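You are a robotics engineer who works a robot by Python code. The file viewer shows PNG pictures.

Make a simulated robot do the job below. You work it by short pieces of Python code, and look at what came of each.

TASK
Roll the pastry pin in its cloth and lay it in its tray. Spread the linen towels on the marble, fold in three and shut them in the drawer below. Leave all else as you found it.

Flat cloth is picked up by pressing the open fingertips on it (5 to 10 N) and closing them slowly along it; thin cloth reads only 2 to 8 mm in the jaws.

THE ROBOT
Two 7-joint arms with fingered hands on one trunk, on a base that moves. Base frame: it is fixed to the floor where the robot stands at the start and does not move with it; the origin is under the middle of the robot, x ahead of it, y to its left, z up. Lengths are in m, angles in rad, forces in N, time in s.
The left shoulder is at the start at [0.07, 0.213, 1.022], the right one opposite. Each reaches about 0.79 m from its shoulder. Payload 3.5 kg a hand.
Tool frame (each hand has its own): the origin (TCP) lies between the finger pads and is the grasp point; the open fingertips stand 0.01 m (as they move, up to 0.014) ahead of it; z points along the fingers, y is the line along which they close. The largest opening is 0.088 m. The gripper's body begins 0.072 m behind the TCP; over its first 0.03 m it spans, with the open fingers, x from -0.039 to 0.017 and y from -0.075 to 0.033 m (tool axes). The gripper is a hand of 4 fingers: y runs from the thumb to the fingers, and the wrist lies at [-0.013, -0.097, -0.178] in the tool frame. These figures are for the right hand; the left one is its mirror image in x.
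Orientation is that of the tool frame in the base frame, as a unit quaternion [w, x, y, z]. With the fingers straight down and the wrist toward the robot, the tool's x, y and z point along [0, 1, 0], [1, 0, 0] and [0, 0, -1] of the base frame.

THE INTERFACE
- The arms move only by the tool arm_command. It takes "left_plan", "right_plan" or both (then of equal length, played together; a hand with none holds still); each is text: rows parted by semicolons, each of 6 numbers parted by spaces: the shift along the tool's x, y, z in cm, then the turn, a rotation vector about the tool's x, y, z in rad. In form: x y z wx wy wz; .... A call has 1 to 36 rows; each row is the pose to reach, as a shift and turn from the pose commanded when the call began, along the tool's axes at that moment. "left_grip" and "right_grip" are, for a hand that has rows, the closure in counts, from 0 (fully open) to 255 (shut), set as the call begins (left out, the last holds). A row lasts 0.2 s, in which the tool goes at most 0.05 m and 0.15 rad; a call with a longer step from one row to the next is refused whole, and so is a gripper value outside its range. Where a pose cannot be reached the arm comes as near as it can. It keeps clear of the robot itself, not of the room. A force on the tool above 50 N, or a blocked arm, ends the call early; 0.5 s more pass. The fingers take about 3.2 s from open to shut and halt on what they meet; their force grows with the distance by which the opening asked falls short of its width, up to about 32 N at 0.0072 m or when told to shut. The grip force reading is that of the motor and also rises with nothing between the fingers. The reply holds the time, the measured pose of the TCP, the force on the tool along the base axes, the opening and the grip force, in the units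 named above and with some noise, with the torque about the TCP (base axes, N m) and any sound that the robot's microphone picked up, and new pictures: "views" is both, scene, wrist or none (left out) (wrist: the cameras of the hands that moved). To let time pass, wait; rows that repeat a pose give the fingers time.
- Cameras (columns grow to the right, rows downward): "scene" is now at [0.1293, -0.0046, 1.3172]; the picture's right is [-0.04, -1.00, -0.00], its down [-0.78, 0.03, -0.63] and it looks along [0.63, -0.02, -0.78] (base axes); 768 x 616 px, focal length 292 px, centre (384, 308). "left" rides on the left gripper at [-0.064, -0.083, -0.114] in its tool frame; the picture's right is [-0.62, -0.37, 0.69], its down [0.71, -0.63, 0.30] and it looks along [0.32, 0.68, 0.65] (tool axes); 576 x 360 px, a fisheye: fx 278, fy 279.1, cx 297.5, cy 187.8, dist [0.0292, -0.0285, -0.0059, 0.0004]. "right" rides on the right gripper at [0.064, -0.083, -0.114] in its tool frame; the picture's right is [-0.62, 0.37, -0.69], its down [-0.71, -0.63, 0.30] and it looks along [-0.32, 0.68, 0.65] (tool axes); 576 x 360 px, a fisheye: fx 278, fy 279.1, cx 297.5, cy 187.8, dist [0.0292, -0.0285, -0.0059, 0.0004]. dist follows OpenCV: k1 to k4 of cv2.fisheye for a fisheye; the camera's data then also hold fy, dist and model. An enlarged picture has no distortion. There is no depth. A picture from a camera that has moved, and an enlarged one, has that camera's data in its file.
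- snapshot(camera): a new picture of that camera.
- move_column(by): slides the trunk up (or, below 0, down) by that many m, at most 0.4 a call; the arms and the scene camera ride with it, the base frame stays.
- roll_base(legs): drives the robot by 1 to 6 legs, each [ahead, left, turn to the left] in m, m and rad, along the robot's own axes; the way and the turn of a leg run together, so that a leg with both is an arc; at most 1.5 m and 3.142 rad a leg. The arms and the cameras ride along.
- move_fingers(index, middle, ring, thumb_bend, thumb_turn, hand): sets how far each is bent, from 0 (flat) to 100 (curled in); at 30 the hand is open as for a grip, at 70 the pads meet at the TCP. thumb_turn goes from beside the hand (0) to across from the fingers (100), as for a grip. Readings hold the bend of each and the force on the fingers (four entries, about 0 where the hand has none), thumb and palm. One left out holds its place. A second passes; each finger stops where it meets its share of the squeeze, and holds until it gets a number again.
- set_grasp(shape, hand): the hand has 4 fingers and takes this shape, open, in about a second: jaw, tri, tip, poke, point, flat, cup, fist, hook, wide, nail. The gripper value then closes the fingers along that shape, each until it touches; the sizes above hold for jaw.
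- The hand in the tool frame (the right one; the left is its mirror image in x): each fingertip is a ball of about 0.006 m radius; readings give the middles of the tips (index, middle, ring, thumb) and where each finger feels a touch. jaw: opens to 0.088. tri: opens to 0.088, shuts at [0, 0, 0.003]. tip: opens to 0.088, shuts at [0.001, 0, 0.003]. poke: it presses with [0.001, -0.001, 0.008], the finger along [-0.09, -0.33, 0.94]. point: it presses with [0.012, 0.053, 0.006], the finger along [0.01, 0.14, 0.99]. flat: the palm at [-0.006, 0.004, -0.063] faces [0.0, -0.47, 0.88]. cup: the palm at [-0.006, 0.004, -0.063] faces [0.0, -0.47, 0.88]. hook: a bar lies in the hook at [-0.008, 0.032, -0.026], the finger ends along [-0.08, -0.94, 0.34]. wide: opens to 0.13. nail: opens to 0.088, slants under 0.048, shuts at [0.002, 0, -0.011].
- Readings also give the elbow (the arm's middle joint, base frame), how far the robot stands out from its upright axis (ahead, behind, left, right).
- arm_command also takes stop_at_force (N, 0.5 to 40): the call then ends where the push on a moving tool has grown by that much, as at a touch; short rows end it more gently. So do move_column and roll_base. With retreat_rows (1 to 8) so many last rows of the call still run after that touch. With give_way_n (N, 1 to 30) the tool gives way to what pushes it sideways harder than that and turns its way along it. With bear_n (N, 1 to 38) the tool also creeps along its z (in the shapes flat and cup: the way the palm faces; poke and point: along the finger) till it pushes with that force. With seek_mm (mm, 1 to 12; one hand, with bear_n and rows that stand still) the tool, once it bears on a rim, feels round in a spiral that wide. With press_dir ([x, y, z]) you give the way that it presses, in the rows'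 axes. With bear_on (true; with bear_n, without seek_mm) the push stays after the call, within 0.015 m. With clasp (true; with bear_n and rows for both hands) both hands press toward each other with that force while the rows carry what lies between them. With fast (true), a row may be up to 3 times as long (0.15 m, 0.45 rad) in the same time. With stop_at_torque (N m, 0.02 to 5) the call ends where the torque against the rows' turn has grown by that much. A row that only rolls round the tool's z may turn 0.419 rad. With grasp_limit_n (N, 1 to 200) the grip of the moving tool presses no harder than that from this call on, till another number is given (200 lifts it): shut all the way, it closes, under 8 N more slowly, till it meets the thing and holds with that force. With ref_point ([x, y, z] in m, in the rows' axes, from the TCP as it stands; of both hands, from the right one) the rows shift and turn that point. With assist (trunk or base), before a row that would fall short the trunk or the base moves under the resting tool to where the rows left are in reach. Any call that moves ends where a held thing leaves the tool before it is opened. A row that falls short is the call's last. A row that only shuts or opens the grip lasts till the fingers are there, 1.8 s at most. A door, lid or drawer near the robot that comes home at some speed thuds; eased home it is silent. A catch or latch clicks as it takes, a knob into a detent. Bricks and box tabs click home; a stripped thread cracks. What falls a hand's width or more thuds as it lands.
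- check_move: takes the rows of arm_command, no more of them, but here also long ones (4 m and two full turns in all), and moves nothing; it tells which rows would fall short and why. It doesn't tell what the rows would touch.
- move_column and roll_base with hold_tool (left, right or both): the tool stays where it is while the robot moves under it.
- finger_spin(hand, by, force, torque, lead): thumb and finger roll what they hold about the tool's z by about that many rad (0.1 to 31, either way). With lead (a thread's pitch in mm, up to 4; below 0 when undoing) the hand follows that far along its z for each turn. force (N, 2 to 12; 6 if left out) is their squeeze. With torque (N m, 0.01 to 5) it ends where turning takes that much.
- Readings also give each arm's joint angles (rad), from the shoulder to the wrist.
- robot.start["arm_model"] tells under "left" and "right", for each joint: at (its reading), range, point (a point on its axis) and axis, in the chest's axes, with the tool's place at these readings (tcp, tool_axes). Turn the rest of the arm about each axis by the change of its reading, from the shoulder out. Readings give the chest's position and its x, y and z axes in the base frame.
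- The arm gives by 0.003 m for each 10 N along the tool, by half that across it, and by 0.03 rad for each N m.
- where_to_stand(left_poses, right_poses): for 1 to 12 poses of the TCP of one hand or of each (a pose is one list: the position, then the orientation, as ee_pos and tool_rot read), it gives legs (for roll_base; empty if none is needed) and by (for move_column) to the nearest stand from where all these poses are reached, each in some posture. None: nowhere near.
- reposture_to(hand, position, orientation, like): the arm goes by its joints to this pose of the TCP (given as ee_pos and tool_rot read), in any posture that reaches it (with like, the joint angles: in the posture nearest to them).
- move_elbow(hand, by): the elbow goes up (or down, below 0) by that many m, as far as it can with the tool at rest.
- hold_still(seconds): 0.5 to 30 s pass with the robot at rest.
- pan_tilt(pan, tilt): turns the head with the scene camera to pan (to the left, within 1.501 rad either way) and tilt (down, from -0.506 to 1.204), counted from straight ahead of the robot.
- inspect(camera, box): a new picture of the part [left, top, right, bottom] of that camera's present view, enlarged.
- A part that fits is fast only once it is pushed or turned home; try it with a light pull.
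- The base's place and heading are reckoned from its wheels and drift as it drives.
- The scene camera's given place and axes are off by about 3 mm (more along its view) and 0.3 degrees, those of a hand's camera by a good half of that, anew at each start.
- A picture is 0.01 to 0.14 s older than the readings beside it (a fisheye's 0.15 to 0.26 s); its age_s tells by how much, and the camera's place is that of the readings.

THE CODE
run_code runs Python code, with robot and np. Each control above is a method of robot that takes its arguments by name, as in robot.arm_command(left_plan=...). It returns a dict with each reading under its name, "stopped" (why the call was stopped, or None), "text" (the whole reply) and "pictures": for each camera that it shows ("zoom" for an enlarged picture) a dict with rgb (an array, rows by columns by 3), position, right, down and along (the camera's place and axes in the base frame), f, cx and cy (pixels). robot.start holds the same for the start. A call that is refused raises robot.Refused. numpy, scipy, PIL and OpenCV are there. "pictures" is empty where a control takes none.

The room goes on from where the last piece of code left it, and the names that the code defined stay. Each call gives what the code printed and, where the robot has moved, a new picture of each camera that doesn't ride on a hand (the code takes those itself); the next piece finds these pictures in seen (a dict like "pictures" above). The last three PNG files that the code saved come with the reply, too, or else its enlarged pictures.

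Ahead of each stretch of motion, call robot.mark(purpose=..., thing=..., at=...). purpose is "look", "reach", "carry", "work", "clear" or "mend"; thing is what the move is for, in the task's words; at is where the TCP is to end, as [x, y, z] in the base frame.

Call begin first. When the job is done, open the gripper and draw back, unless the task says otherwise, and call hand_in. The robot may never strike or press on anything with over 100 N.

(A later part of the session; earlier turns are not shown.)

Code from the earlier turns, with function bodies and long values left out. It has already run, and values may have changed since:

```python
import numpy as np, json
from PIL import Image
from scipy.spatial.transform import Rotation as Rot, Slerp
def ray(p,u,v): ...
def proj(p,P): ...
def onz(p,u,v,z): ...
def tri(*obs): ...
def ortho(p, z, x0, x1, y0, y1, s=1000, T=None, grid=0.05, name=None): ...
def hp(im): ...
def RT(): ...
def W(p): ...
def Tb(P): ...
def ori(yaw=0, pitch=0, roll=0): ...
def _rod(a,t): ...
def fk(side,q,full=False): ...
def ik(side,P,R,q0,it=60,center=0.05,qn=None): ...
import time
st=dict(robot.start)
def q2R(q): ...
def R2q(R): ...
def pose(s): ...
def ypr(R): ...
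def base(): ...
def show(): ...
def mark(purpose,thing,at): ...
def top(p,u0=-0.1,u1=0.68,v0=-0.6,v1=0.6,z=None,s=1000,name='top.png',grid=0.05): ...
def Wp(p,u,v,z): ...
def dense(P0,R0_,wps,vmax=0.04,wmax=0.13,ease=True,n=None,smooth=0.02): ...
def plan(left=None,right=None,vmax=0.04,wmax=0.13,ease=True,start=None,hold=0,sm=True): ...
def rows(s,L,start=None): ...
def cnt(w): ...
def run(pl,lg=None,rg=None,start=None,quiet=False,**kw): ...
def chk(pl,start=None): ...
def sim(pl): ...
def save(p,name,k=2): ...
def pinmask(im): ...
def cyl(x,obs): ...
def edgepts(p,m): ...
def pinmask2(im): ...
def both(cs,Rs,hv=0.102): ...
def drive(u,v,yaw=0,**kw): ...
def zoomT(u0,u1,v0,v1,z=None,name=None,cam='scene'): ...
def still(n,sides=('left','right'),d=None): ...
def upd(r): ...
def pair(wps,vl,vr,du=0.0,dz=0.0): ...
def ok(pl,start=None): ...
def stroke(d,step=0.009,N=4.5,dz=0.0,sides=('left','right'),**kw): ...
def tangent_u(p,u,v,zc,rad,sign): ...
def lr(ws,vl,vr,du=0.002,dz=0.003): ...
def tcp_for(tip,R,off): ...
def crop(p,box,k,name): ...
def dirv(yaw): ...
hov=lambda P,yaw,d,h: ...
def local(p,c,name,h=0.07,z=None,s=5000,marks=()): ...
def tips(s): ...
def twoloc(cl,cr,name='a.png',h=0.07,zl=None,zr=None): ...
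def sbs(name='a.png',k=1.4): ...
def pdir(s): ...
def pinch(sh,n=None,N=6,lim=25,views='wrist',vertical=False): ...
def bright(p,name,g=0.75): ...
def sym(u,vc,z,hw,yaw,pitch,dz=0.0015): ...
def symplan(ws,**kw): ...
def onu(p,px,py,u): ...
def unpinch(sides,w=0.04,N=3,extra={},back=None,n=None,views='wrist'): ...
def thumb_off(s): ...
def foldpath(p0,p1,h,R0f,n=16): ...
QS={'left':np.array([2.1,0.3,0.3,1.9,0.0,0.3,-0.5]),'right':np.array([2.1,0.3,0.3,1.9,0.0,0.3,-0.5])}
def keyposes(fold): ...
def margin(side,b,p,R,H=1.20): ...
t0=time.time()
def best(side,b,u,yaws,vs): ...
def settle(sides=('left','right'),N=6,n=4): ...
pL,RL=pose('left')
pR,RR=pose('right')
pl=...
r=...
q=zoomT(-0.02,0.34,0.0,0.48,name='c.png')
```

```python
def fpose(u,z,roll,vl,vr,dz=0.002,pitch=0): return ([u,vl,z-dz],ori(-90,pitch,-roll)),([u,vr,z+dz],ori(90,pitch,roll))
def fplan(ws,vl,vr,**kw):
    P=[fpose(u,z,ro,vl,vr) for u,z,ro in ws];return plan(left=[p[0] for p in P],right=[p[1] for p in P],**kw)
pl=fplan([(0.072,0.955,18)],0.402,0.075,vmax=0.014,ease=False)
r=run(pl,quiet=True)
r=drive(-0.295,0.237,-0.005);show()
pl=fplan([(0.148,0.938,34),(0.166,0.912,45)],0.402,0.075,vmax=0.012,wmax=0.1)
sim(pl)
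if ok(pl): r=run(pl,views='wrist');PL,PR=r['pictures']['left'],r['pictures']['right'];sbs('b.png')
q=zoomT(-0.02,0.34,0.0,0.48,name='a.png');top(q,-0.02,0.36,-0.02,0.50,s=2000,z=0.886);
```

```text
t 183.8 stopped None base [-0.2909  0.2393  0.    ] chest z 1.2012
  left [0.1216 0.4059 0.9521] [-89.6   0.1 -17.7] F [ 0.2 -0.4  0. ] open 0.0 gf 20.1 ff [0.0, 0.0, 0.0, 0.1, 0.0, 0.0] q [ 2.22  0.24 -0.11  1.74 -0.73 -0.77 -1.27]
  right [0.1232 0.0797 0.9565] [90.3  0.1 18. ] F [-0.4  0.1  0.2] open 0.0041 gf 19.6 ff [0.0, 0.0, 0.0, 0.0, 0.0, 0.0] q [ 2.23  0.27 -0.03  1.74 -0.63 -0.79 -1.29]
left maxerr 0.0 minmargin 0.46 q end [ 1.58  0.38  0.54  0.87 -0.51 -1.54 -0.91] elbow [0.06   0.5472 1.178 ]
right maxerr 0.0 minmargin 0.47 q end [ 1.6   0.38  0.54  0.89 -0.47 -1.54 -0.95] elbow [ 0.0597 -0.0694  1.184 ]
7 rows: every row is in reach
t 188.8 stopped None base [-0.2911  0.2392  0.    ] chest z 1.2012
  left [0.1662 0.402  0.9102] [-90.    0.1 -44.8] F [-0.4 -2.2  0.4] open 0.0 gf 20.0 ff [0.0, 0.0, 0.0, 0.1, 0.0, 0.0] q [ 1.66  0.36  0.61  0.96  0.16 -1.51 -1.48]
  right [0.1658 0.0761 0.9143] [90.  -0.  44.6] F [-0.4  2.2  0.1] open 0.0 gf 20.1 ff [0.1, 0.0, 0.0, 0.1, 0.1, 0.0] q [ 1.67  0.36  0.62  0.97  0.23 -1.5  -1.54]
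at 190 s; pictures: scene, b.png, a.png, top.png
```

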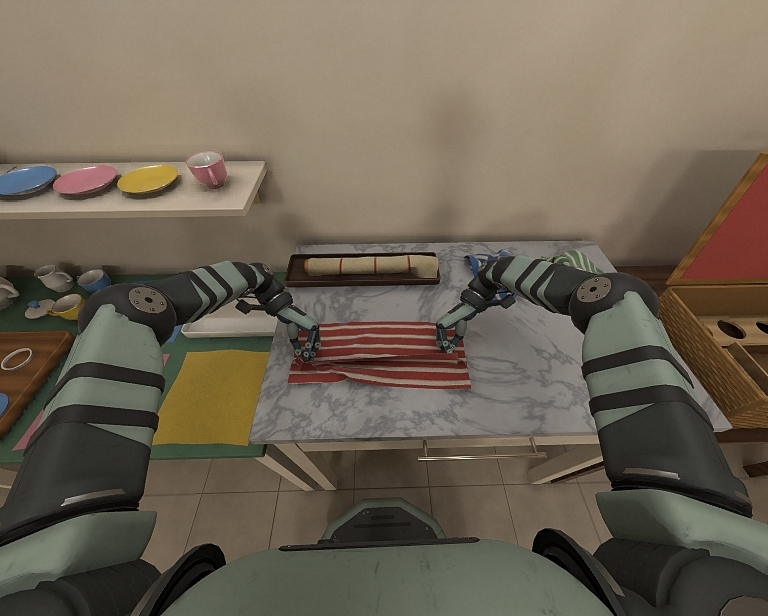

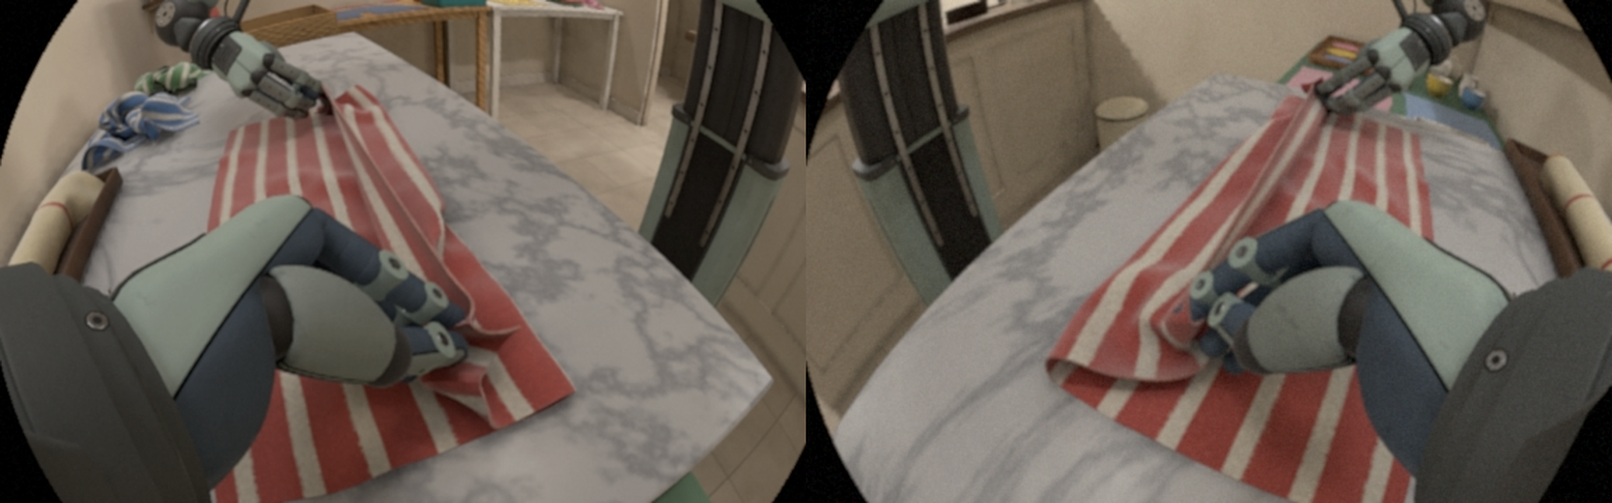

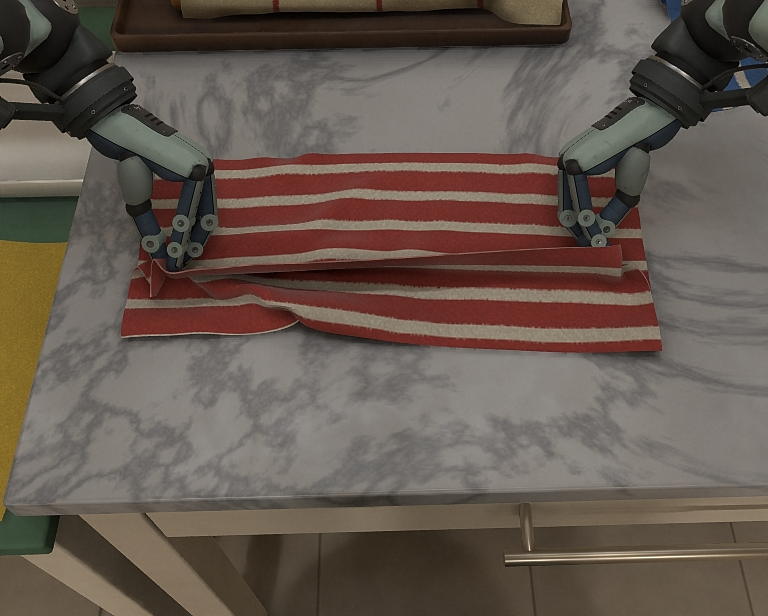

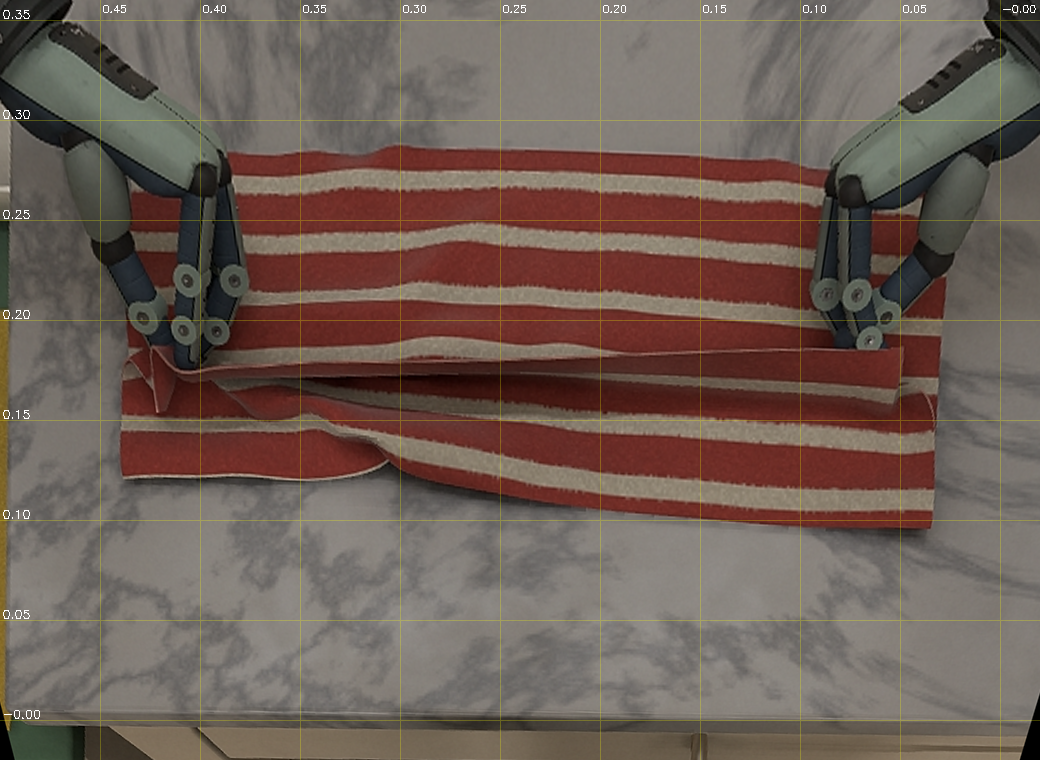

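```python
mark('mend','red linen towel',[0.13,0.40,0.905])
pl=plan(left=[([0.125,0.400,0.935],ori(-90,0,-38)),([0.098,0.400,0.937],ori(-90,0,-35)),([0.125,0.400,0.915],ori(-90,0,-45)),([0.132,0.400,0.906],ori(-90,0,-48))],
        right=[([0.145,0.077,0.935],ori(90,0,38)),([0.135,0.077,0.94],ori(90,0,35)),([0.155,0.077,0.92],ori(90,0,45)),([0.160,0.077,0.911],ori(90,0,48))],vmax=0.014,wmax=0.1)
if ok(pl): r=run(pl,views='wrist');PL,PR=r['pictures']['left'],r['pictures']['right'];sbs('b.png')
q=zoomT(-0.02,0.34,0.0,0.48,name='a.png');top(q,-0.02,0.36,-0.02,0.50,s=2000,z=0.886);
```

```text
11 rows: every row is in reach
t 190.8 stopped stopped in row 1 (right hand): the held thing left the tool; the commanded pose is now the measured one base [-0.2911  0.2392  0.    ] chest z 1.2012
  left [0.1661 0.4024 0.9103] [-90.    0.1 -44.8] F [-0.3 -0.5  0.2] open 0.0 gf 20.5 ff [0.1, 0.1, 0.0, 0.1, 0.0, 0.0] q [ 1.66  0.36  0.6   0.96  0.16 -1.51 -1.49]
  right [0.1655 0.0749 0.9137] [89.9 -0.  45.2] F [-0.4  0.3  0.2] open 0.0 gf 19.8 ff [0.0, 0.1, 0.0, 0.1, 0.0, 0.0] q [ 1.66  0.36  0.62  0.96  0.23 -1.51 -1.54]
  off left [0.0341 0.0024 0.0043]
  off right [ 0.0055 -0.0021  0.0027]
at 191 s; pictures: scene, b.png, a.png, top.png
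```

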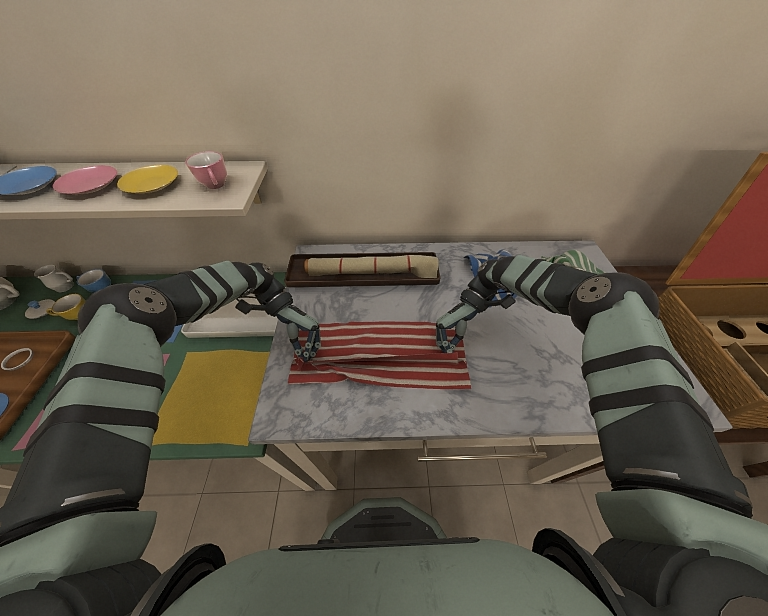

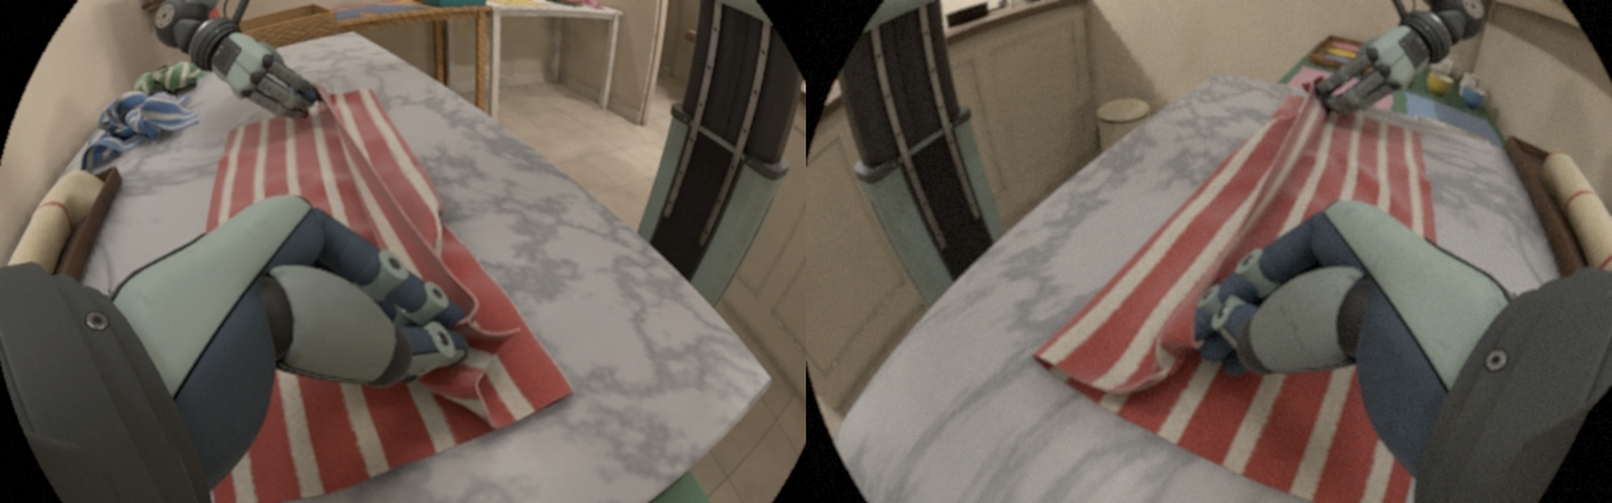

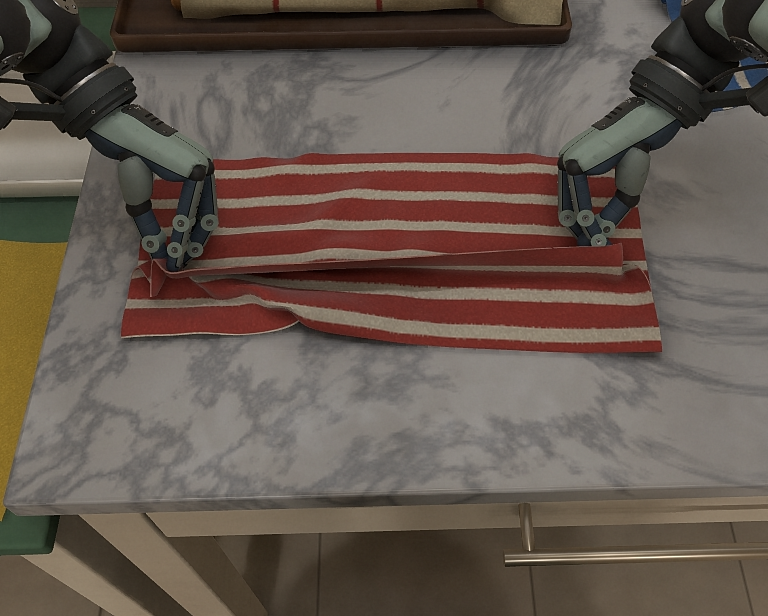

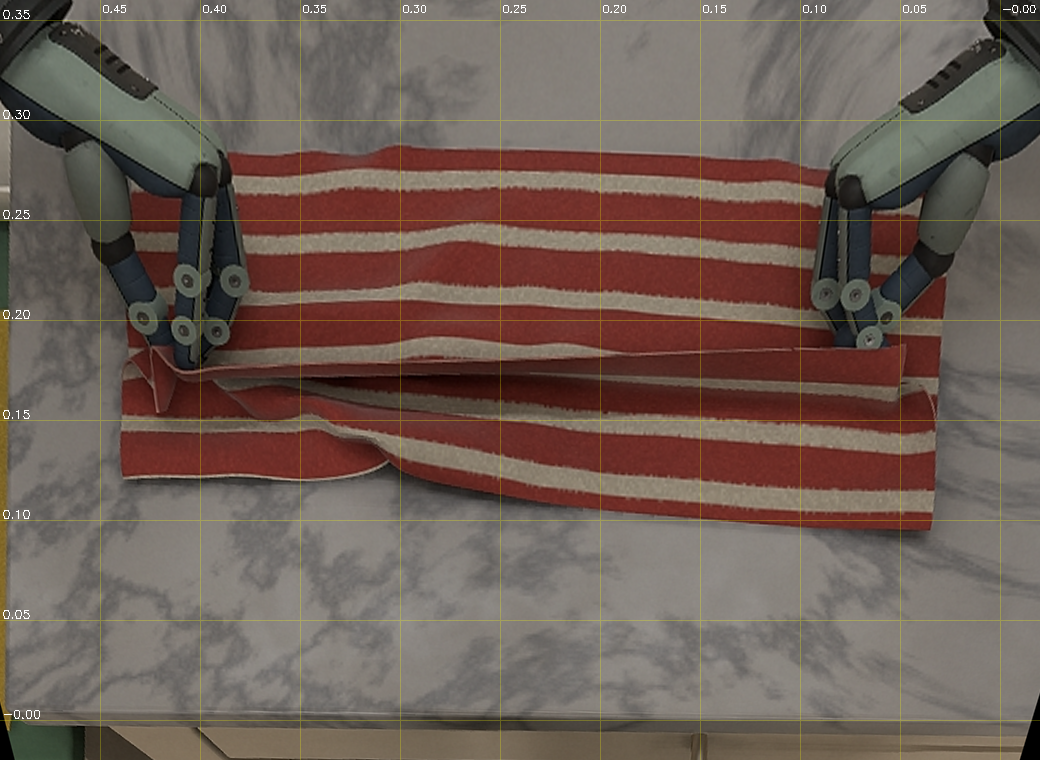

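```python
pl=plan(left=[([0.125,0.402,0.935],ori(-90,0,-38)),([0.098,0.403,0.937],ori(-90,0,-35)),([0.125,0.404,0.915],ori(-90,0,-45)),([0.134,0.404,0.906],ori(-90,0,-48))],
        right=[([0.19,0.075,0.918],ori(90,0,38)),([0.21,0.072,0.93],ori(90,0,28)),([0.24,0.068,0.945],ori(90,0,15)),([0.25,0.066,0.95],ori(90,0,10))],vmax=0.014,wmax=0.1)
if ok(pl): r=run(pl,rg=0.034,views='wrist');PL,PR=r['pictures']['left'],r['pictures']['right'];sbs('b.png')
q=zoomT(-0.02,0.34,0.0,0.48,name='a.png');top(q,-0.02,0.36,-0.02,0.50,s=2000,z=0.886);
```

```text
11 rows: every row is in reach
t 193.7 stopped None base [-0.2911  0.2392  0.    ] chest z 1.201
  left [0.1331 0.4034 0.9057] [-90.    0.  -48.1] F [-0.2  0.   0.4] open 0.0 gf 20.4 ff [0.0, 0.0, 0.0, 0.0, 0.0, 0.0] q [ 1.69  0.42  0.58  1.13  0.15 -1.44 -1.46]
  right [0.2495 0.0661 0.9499] [89.9 -0.2 10. ] F [-0.7 -0.5 -0.2] open 0.0342 gf 0.0 ff [0.0, 0.0, 0.1, 0.0, 0.0, 0.0] q [ 1.93  0.45  0.55  1.19  0.1  -1.05 -1.71]
at 194 s; pictures: scene, b.png, a.png, top.png
```

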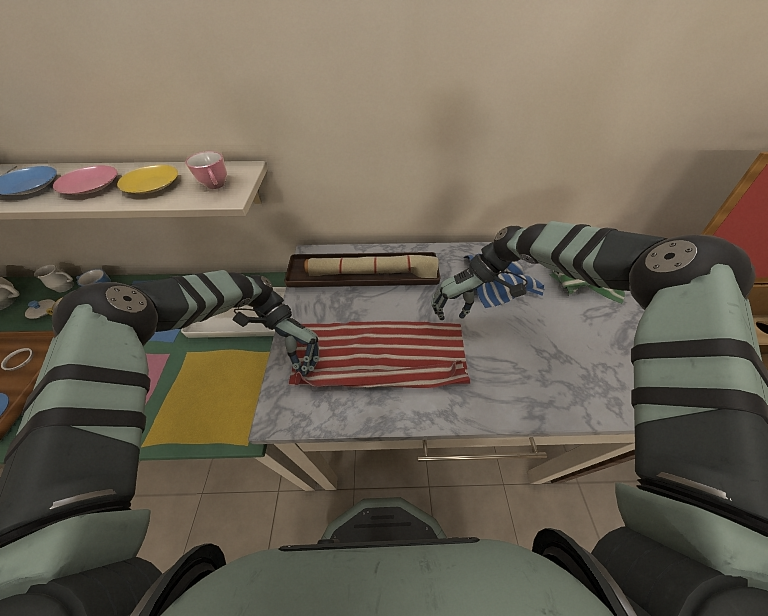

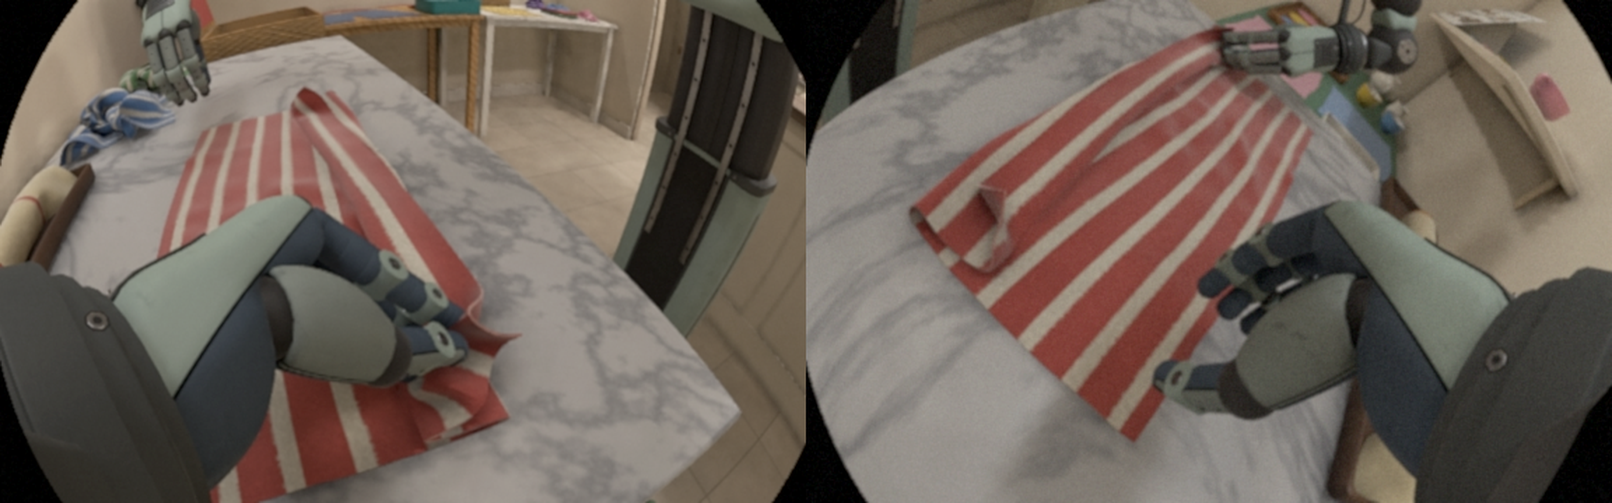

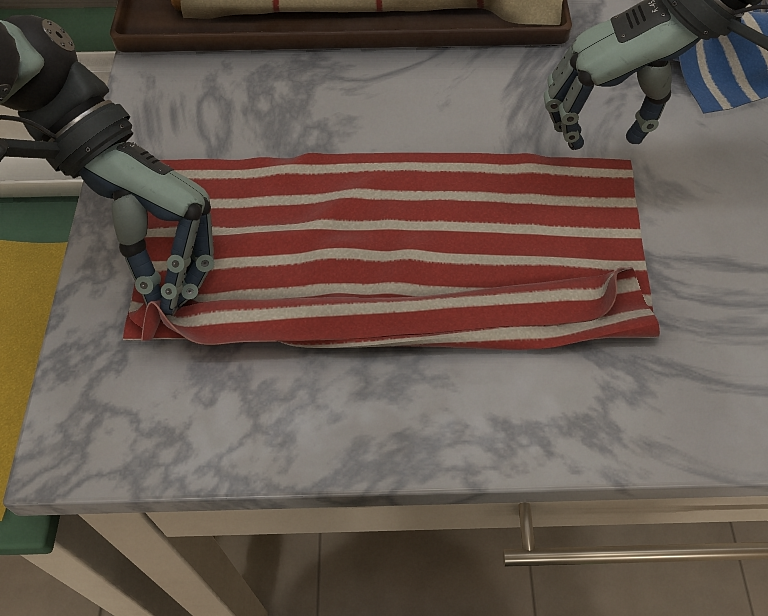

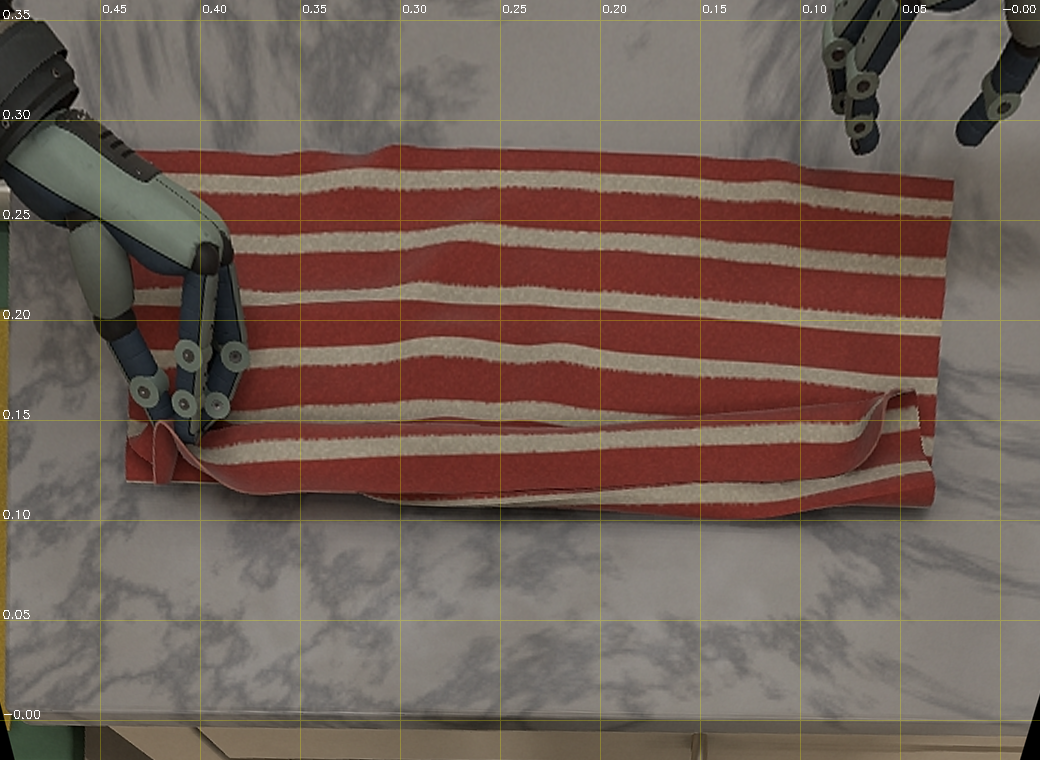

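```python
qs=zoomT(0.09,0.19,0.02,0.13);bright(qs,'a.png')
uv=proj(PR,W([0.145,0.06,0.895]));print(uv)
qr=robot.inspect(camera='right',box=[int(uv[0]-60),int(uv[1]-60),int(uv[0]+60),int(uv[1]+60)])['pictures']['zoom'];bright(qr,'b.png')
ql=robot.inspect(camera='left',box=[260,160,420,330])['pictures']['zoom'];bright(ql,'c.png')
```

```text
[122.9271 168.4309]
at 194 s; pictures: a.png, b.png, c.png
```

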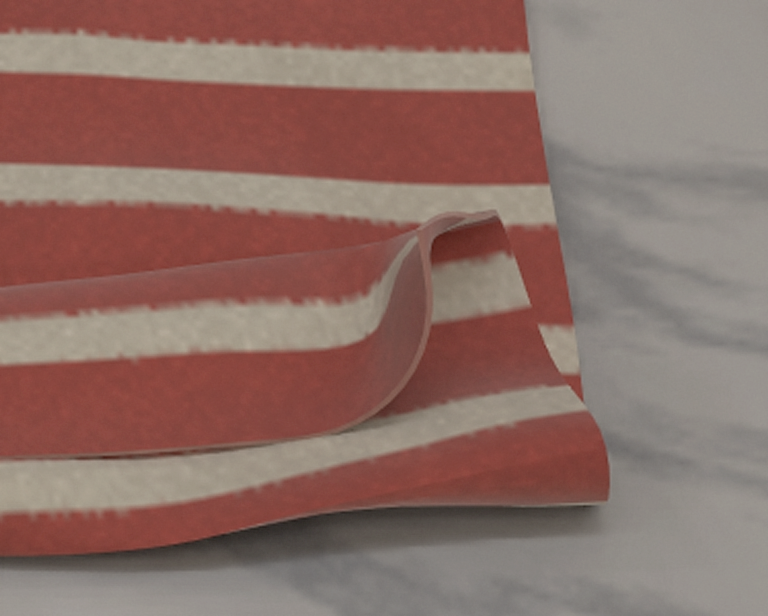

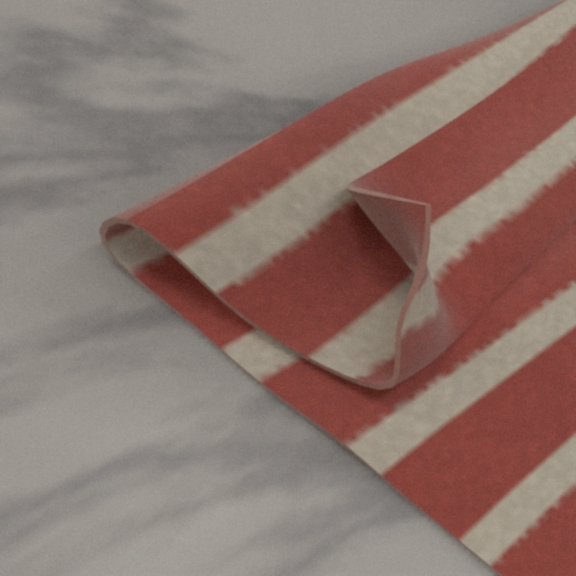

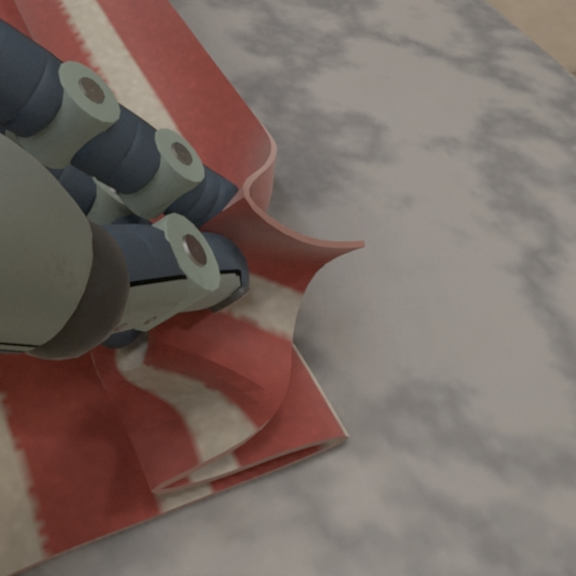

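```python
for n,(a_,b_) in dict(corner=((497,212),(392,387)),hinge=((608,480),(105,235)),st1=((522,280),(335,370)),e1=((432,235),(425,272)),e2=((430,320),(428,205)),e3=((380,410),(350,188))).items():
    X,e=tri((qs,*a_),(qr,*b_));print(n,Tb(X),e)
def sup(side,theta,lean):
    """pinch frame along the edge, leaned outward by `lean`, then turned by theta about the fold axis (+: fold away)"""
    return Rot.from_euler('y',theta,degrees=True).as_matrix()@ori(-90 if side=='left' else 90,lean,0)
def handpts(side,p,R):
    m=1 if side=='right' else -1
    P={'cam':([0.064*m,-0.083,-0.114],0.018),'wrist':([0,-0.097,-0.178],0.052),'knI':([0.008*m,0.028,-0.072],0.012),'knR':([-0.028*m,0.028,-0.072],0.012),'pipR':([-0.025*m,0.025,-0.035],0.009),'pipI':([0.006*m,0.025,-0.035],0.009),'ring':([-0.023*m,0.006,0],0.006),'thenar':([0,-0.04,-0.055],0.018),'heel':([-0.01*m,-0.055,-0.12],0.033)}
    return {k:(p+R@np.array(v[0]),v[1]) for k,v in P.items()}
def low(side,p,R,z=0.882):
    h=handpts(side,np.array(p),R);d={k:round(float(v[0][2]-v[1]-z),3) for k,v in h.items()};k=min(d,key=d.get);return k,d[k],h['wrist'][0].round(2)
print(ypr(sup('left',30,0)))
b=base()
for th in (60,90,110,130):
    for lean in (30,45,55):
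        R_=sup('left',th,lean);print(th,lean,low('left',[0.15,0.40,0.935],R_),margin('left',(b[0],b[1],0),[0.15,0.40,0.935],R_))
```

```text
corner [0.1613 0.0478 0.8974] [0.0026, 0.0026]
hinge [0.1082 0.0391 0.8956] [0.0032, 0.0032]
st1 [0.1502 0.045  0.8924] [0.0034, 0.0034]
e1 [0.1505 0.065  0.9107] [0.0031, 0.0031]
e2 [0.1369 0.0725 0.9123] [0.0083, 0.0083]
e3 [0.1227 0.077  0.8971] [0.0028, 0.0028]
[-90.  -0. -30.]
60 30 ('ring', 0.029, array([0.24, 0.57, 0.99])) (np.float64(0.5478168347054606), array([ 1.3425,  0.7117,  0.9901,  1.0554, -0.5315, -1.4593, -0.6638]))
60 45 ('ring', 0.029, array([0.2 , 0.59, 0.96])) (np.float64(0.6236759944103828), array([ 1.2188,  0.8064,  1.0338,  1.1293, -0.8424, -1.2645, -0.4716]))
60 55 ('wrist', 0.012, array([0.17, 0.6 , 0.95])) (np.float64(0.46907602714658514), array([ 1.1562,  0.8489,  1.0196,  1.1849, -0.997 , -1.1052, -0.4201]))
90 30 ('wrist', 0.001, array([0.26, 0.57, 0.94])) (np.float64(0.2890278177320471), array([ 1.1086,  0.6148,  1.3223,  0.8128, -0.2321, -1.7181, -0.4029]))
90 45 ('wrist', 0.001, array([0.21, 0.59, 0.94])) (np.float64(0.6132864954625976), array([ 1.0505,  0.7838,  1.2829,  1.0494, -0.6592, -1.3938, -0.088 ]))
90 55 ('wrist', 0.001, array([0.17, 0.6 , 0.94])) (np.float64(0.5770312872551178), array([ 1.1124,  0.8557,  1.0757,  1.1855, -0.889 , -1.1244,  0.0036]))
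110 30 ('wrist', -0.035, array([0.25, 0.57, 0.9 ])) (np.float64(0.19637986694370446), array([ 1.0095,  0.5662,  1.4518,  0.7148, -0.0584, -1.8108, -0.2333]))
110 45 ('wrist', -0.019, array([0.2 , 0.59, 0.92])) (np.float64(0.5814997718929227), array([ 0.9735,  0.7897,  1.3967,  1.0542, -0.5038, -1.4256,  0.1172]))
110 55 ('wrist', -0.007, array([0.17, 0.6 , 0.93])) (np.float64(0.7004362979799699), array([ 1.0919,  0.8806,  1.1179,  1.2234, -0.7656, -1.134 ,  0.24  ]))
130 30 ('wrist', -0.067, array([0.23, 0.57, 0.87])) (np.float64(0.18361607314979467), array([ 0.9281,  0.5694,  1.558 ,  0.7185,  0.1158, -1.8235, -0.0687]))
130 45 ('wrist', -0.036, array([0.19, 0.59, 0.9 ])) (np.float64(0.5879513671318237), array([ 0.9083,  0.8178,  1.4965,  1.1022, -0.3166, -1.4192,  0.2906]))
130 55 ('knR', -0.022, array([0.17, 0.6 , 0.92])) (np.float64(0.8656523006745449), array([ 1.069 ,  0.9202,  1.1822,  1.2834, -0.5921, -1.1415,  0.4415]))
at 194 s; pictures: none, as the robot has not moved
```

```python
mark('mend','red linen towel',[0.155,0.058,0.895])
Rr=ori(28,0)
pl=plan(right=[([0.153,0.057,0.925],Rr)],vmax=0.025,wmax=0.14)
sim(pl)
if ok(pl): r=run(pl,rg=0.022,views='wrist');PR=r['pictures']['right']
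uv=proj(PR,W([0.152,0.058,0.90]));print(uv,tips('right'))
qr2=robot.inspect(camera='right',box=[int(uv[0]-60),int(uv[1]-60),int(uv[0]+60),int(uv[1]+60)])['pictures']['zoom'];bright(qr2,'b.png')
qs2=zoomT(0.09,0.19,0.02,0.13);bright(qs2,'a.png')
for n,P_ in dict(corner=[0.1613,0.0478,0.8974],e1=[0.1505,0.065,0.9107],e3=[0.1227,0.077,0.8971],hinge=[0.1082,0.0391,0.8956]).items(): print(n,proj(qr2,W(P_)))
print('thumb target',proj(qr2,W(tips('right')[3]-[0,0,0.029])),'index',proj(qr2,W(tips('right')[0]-[0,0,0.029])))
```

```text
right maxerr 0.0 minmargin 0.29 q end [ 2.15  0.88  0.61  2.23  0.44  0.39 -0.99] elbow [-0.0391 -0.1901  1.2907]
10 rows: every row is in reach
t 196.7 stopped None base [-0.2911  0.2392  0.    ] chest z 1.2016
  left [0.1334 0.4033 0.9059] [-90.  -0. -48.] F [-0.2  0.1  0.3] open 0.0 gf 19.9 ff [0.0, 0.0, 0.1, 0.0, 0.0, 0.1] q [ 1.69  0.42  0.58  1.12  0.15 -1.44 -1.46]
  right [0.1529 0.057  0.9251] [28.1  0.3  0.1] F [-0.3 -0.2  0. ] open 0.0236 gf 0.0 ff [0.0, 0.0, 0.0, 0.0, 0.0, 0.0] q [ 2.19  0.84  0.53  2.23  0.38  0.39 -0.98]
[253.8279 245.2848] [[0.1652 0.0693 0.9214]
 [0.1727 0.0569 0.923 ]
 [0.1785 0.045  0.9242]
 [0.1376 0.0485 0.9227]]
corner [373.6613 310.0764]
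e1 [330.9069 206.947 ]
e3 [ 64.1495 215.7299]
hinge [ 65.4555 574.8616]
thumb target [230.102  381.3429] index [318.3557 172.0106]
at 197 s; pictures: scene, b.png, a.png
```

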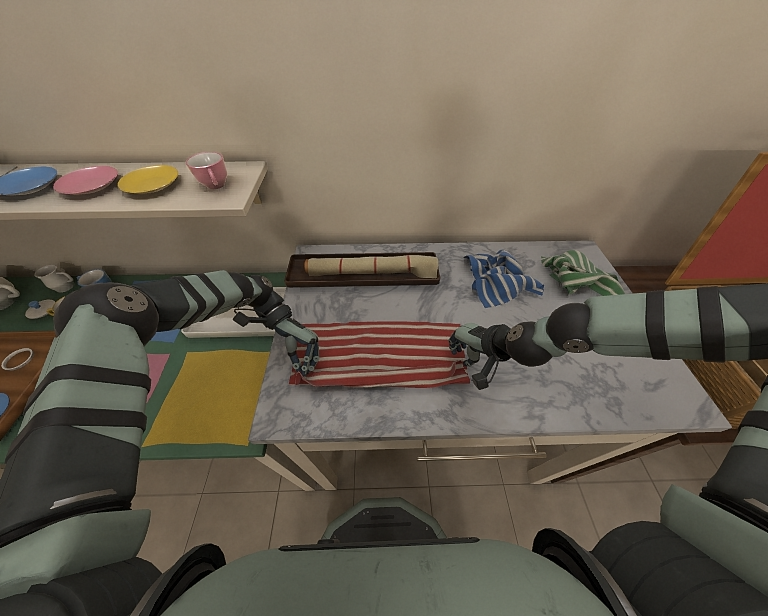

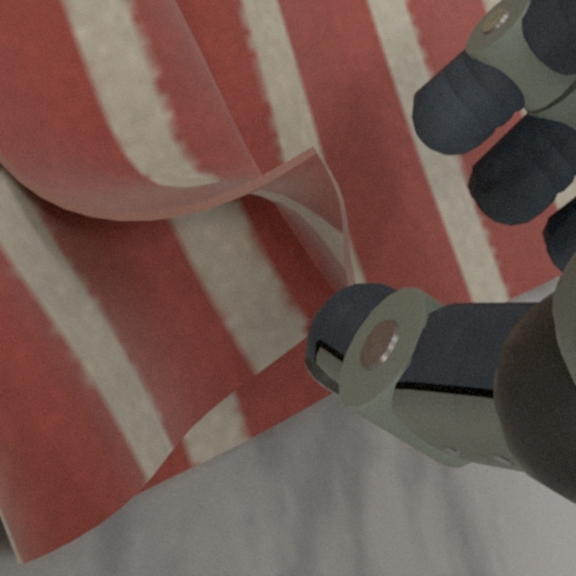

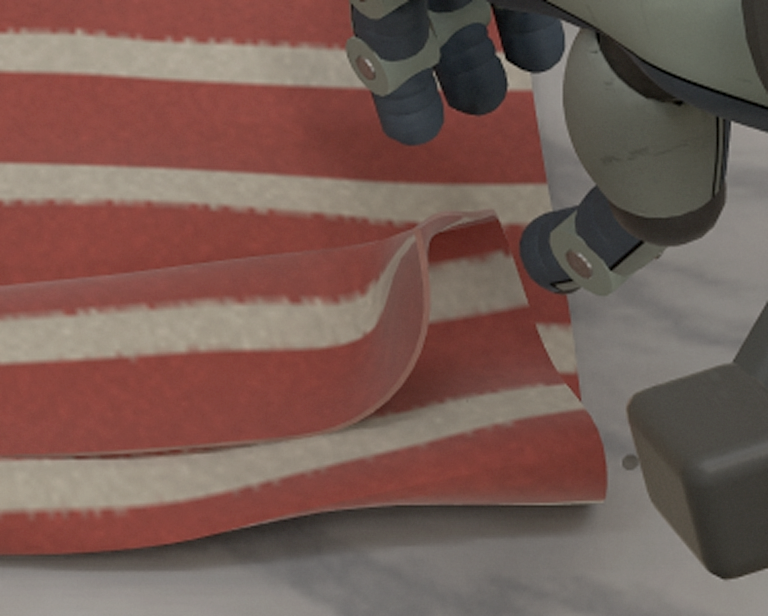

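```python
Rr=ori(22,2)
pl=plan(right=[([0.1545,0.0605,0.8955],Rr)],vmax=0.01)
r=run(pl,quiet=True)
r=run(still(6,['right']),rg=0.0,grasp_limit_n=20,views='wrist');PR=r['pictures']['right'];save(PR,'a.png')
def handori(side,delta,phi,yaw=90):
    """hand axis points inward and down by delta; spun by phi about it (+ = flips the hem away from the robot)"""
    sg=1 if side=='right' else -1
    R_=ori(sg*yaw,61.4-delta,0);a=R_@np.array([0,0.4785,0.878])
    return Rot.from_rotvec(a*np.radians(phi)*sg).as_matrix()@R_
for d,ph in ((61.4,0),(45,50),(35,80),(28,110),(25,125)):
    R_=handori('left',d,ph);print(d,ph,'hem dir',(-R_[:,0]).round(2),low('left',[0.14,0.40,0.94],R_),margin('left',(b[0],b[1],0),[0.14,0.40,0.94],R_))
print('now',(-pose('left')[1][:,0]).round(2))
```

```text
t 205.0 stopped None base [-0.2911  0.2392  0.    ] chest z 1.2016
  left [0.1333 0.4034 0.9059] [-90.  -0. -48.] F [-0.2 -0.1  0.4] open 0.0 gf 19.3 ff [0.0, 0.0, 0.0, 0.1, 0.0, 0.0] q [ 1.69  0.42  0.58  1.12  0.15 -1.44 -1.46]
  right [0.154  0.0613 0.8966] [22.2  1.8 -0.1] F [-0.2  0.5  2.9] open 0.0 gf 20.0 ff [0.0, 0.0, 0.1, 0.0, 0.1, 0.0] q [ 2.07  0.79  0.54  2.22  0.32  0.56 -0.91]
61.4 0 hem dir [-1. -0. -0.] ('ring', 0.052, array([0.14, 0.5 , 1.12])) (np.float64(0.5858782253570902), array([ 2.2872,  0.4764,  0.1571,  1.9274, -0.2228, -0.4929, -1.7088]))
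45 50 hem dir [-0.64 -0.54  0.54] ('ring', 0.04, array([0.14, 0.54, 1.08])) (np.float64(0.6655480476645075), array([ 2.1564,  0.6911,  0.159 ,  1.8477, -0.3814, -0.5042, -0.9509]))
35 80 hem dir [-0.17 -0.56  0.81] ('ring', 0.033, array([0.14, 0.57, 1.06])) (np.float64(0.7216422517819014), array([ 2.0438,  0.7993,  0.212 ,  1.7916, -0.4337, -0.5458, -0.4806]))
28 110 hem dir [ 0.34 -0.44  0.83] ('pipR', 0.025, array([0.14, 0.58, 1.04])) (np.float64(0.7495036828996391), array([ 1.9543,  0.88  ,  0.2945,  1.7638, -0.3935, -0.5935, -0.0193]))
25 125 hem dir [ 0.57 -0.35  0.74] ('knR', 0.016, array([0.14, 0.58, 1.03])) (np.float64(0.7578657498649637), array([ 1.9117,  0.9183,  0.3482,  1.7554, -0.3501, -0.627 ,  0.2058]))
now [-0.67  0.    0.74]
at 205 s; pictures: scene, a.png
```

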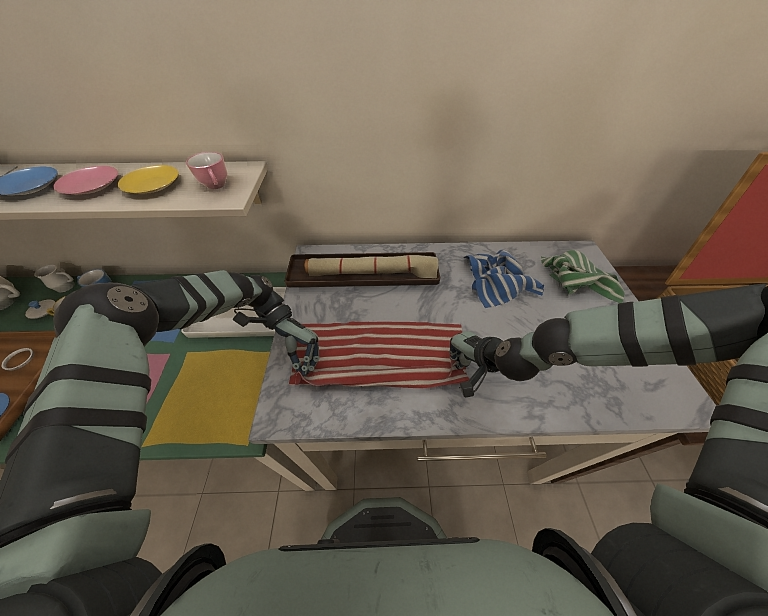

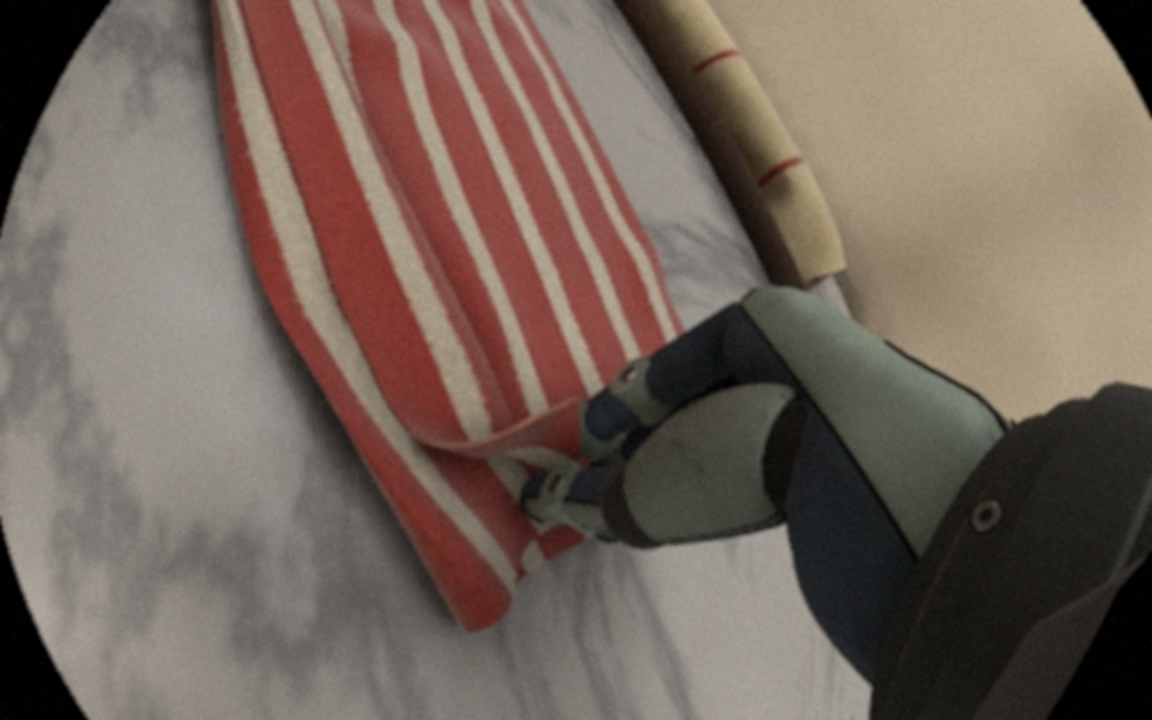

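```python
import inspect as _i
show()
```

```text
t 205.0 stopped None base [-0.2911  0.2392  0.    ] chest z 1.2016
  left [0.1333 0.4034 0.9059] [-90.  -0. -48.] F [-0.2 -0.1  0.4] open 0.0 gf 19.3 ff [0.0, 0.0, 0.0, 0.1, 0.0, 0.0] q [ 1.69  0.42  0.58  1.12  0.15 -1.44 -1.46]
  right [0.154  0.0613 0.8966] [22.2  1.8 -0.1] F [-0.2  0.5  2.9] open 0.0 gf 20.0 ff [0.0, 0.0, 0.1, 0.0, 0.1, 0.0] q [ 2.07  0.79  0.54  2.22  0.32  0.56 -0.91]
at 205 s; pictures: none, as the robot has not moved
```

```python
q=zoomT(0.0,0.36,-0.05,0.5,name='z.png')
PL=robot.snapshot(camera='left')['pictures']['left'];PR=robot.snapshot(camera='right')['pictures']['right']
Image.fromarray(np.hstack([PL['rgb'],PR['rgb']])).resize((1728,540)).save('w.png')
S=robot.snapshot(camera='scene')['pictures']['scene'];Image.fromarray(S['rgb']).save('s.png')
print(tips('left'),tips('right'))
```

```text
[[0.1278 0.4005 0.9074]
 [0.1381 0.4002 0.8935]
 [0.1476 0.4057 0.8885]
 [0.1321 0.4105 0.9037]] [[0.1558 0.0674 0.8932]
 [0.1595 0.0507 0.8919]
 [0.1611 0.039  0.8964]
 [0.1466 0.0584 0.8922]]
at 207 s; pictures: z.png, w.png, s.png
```

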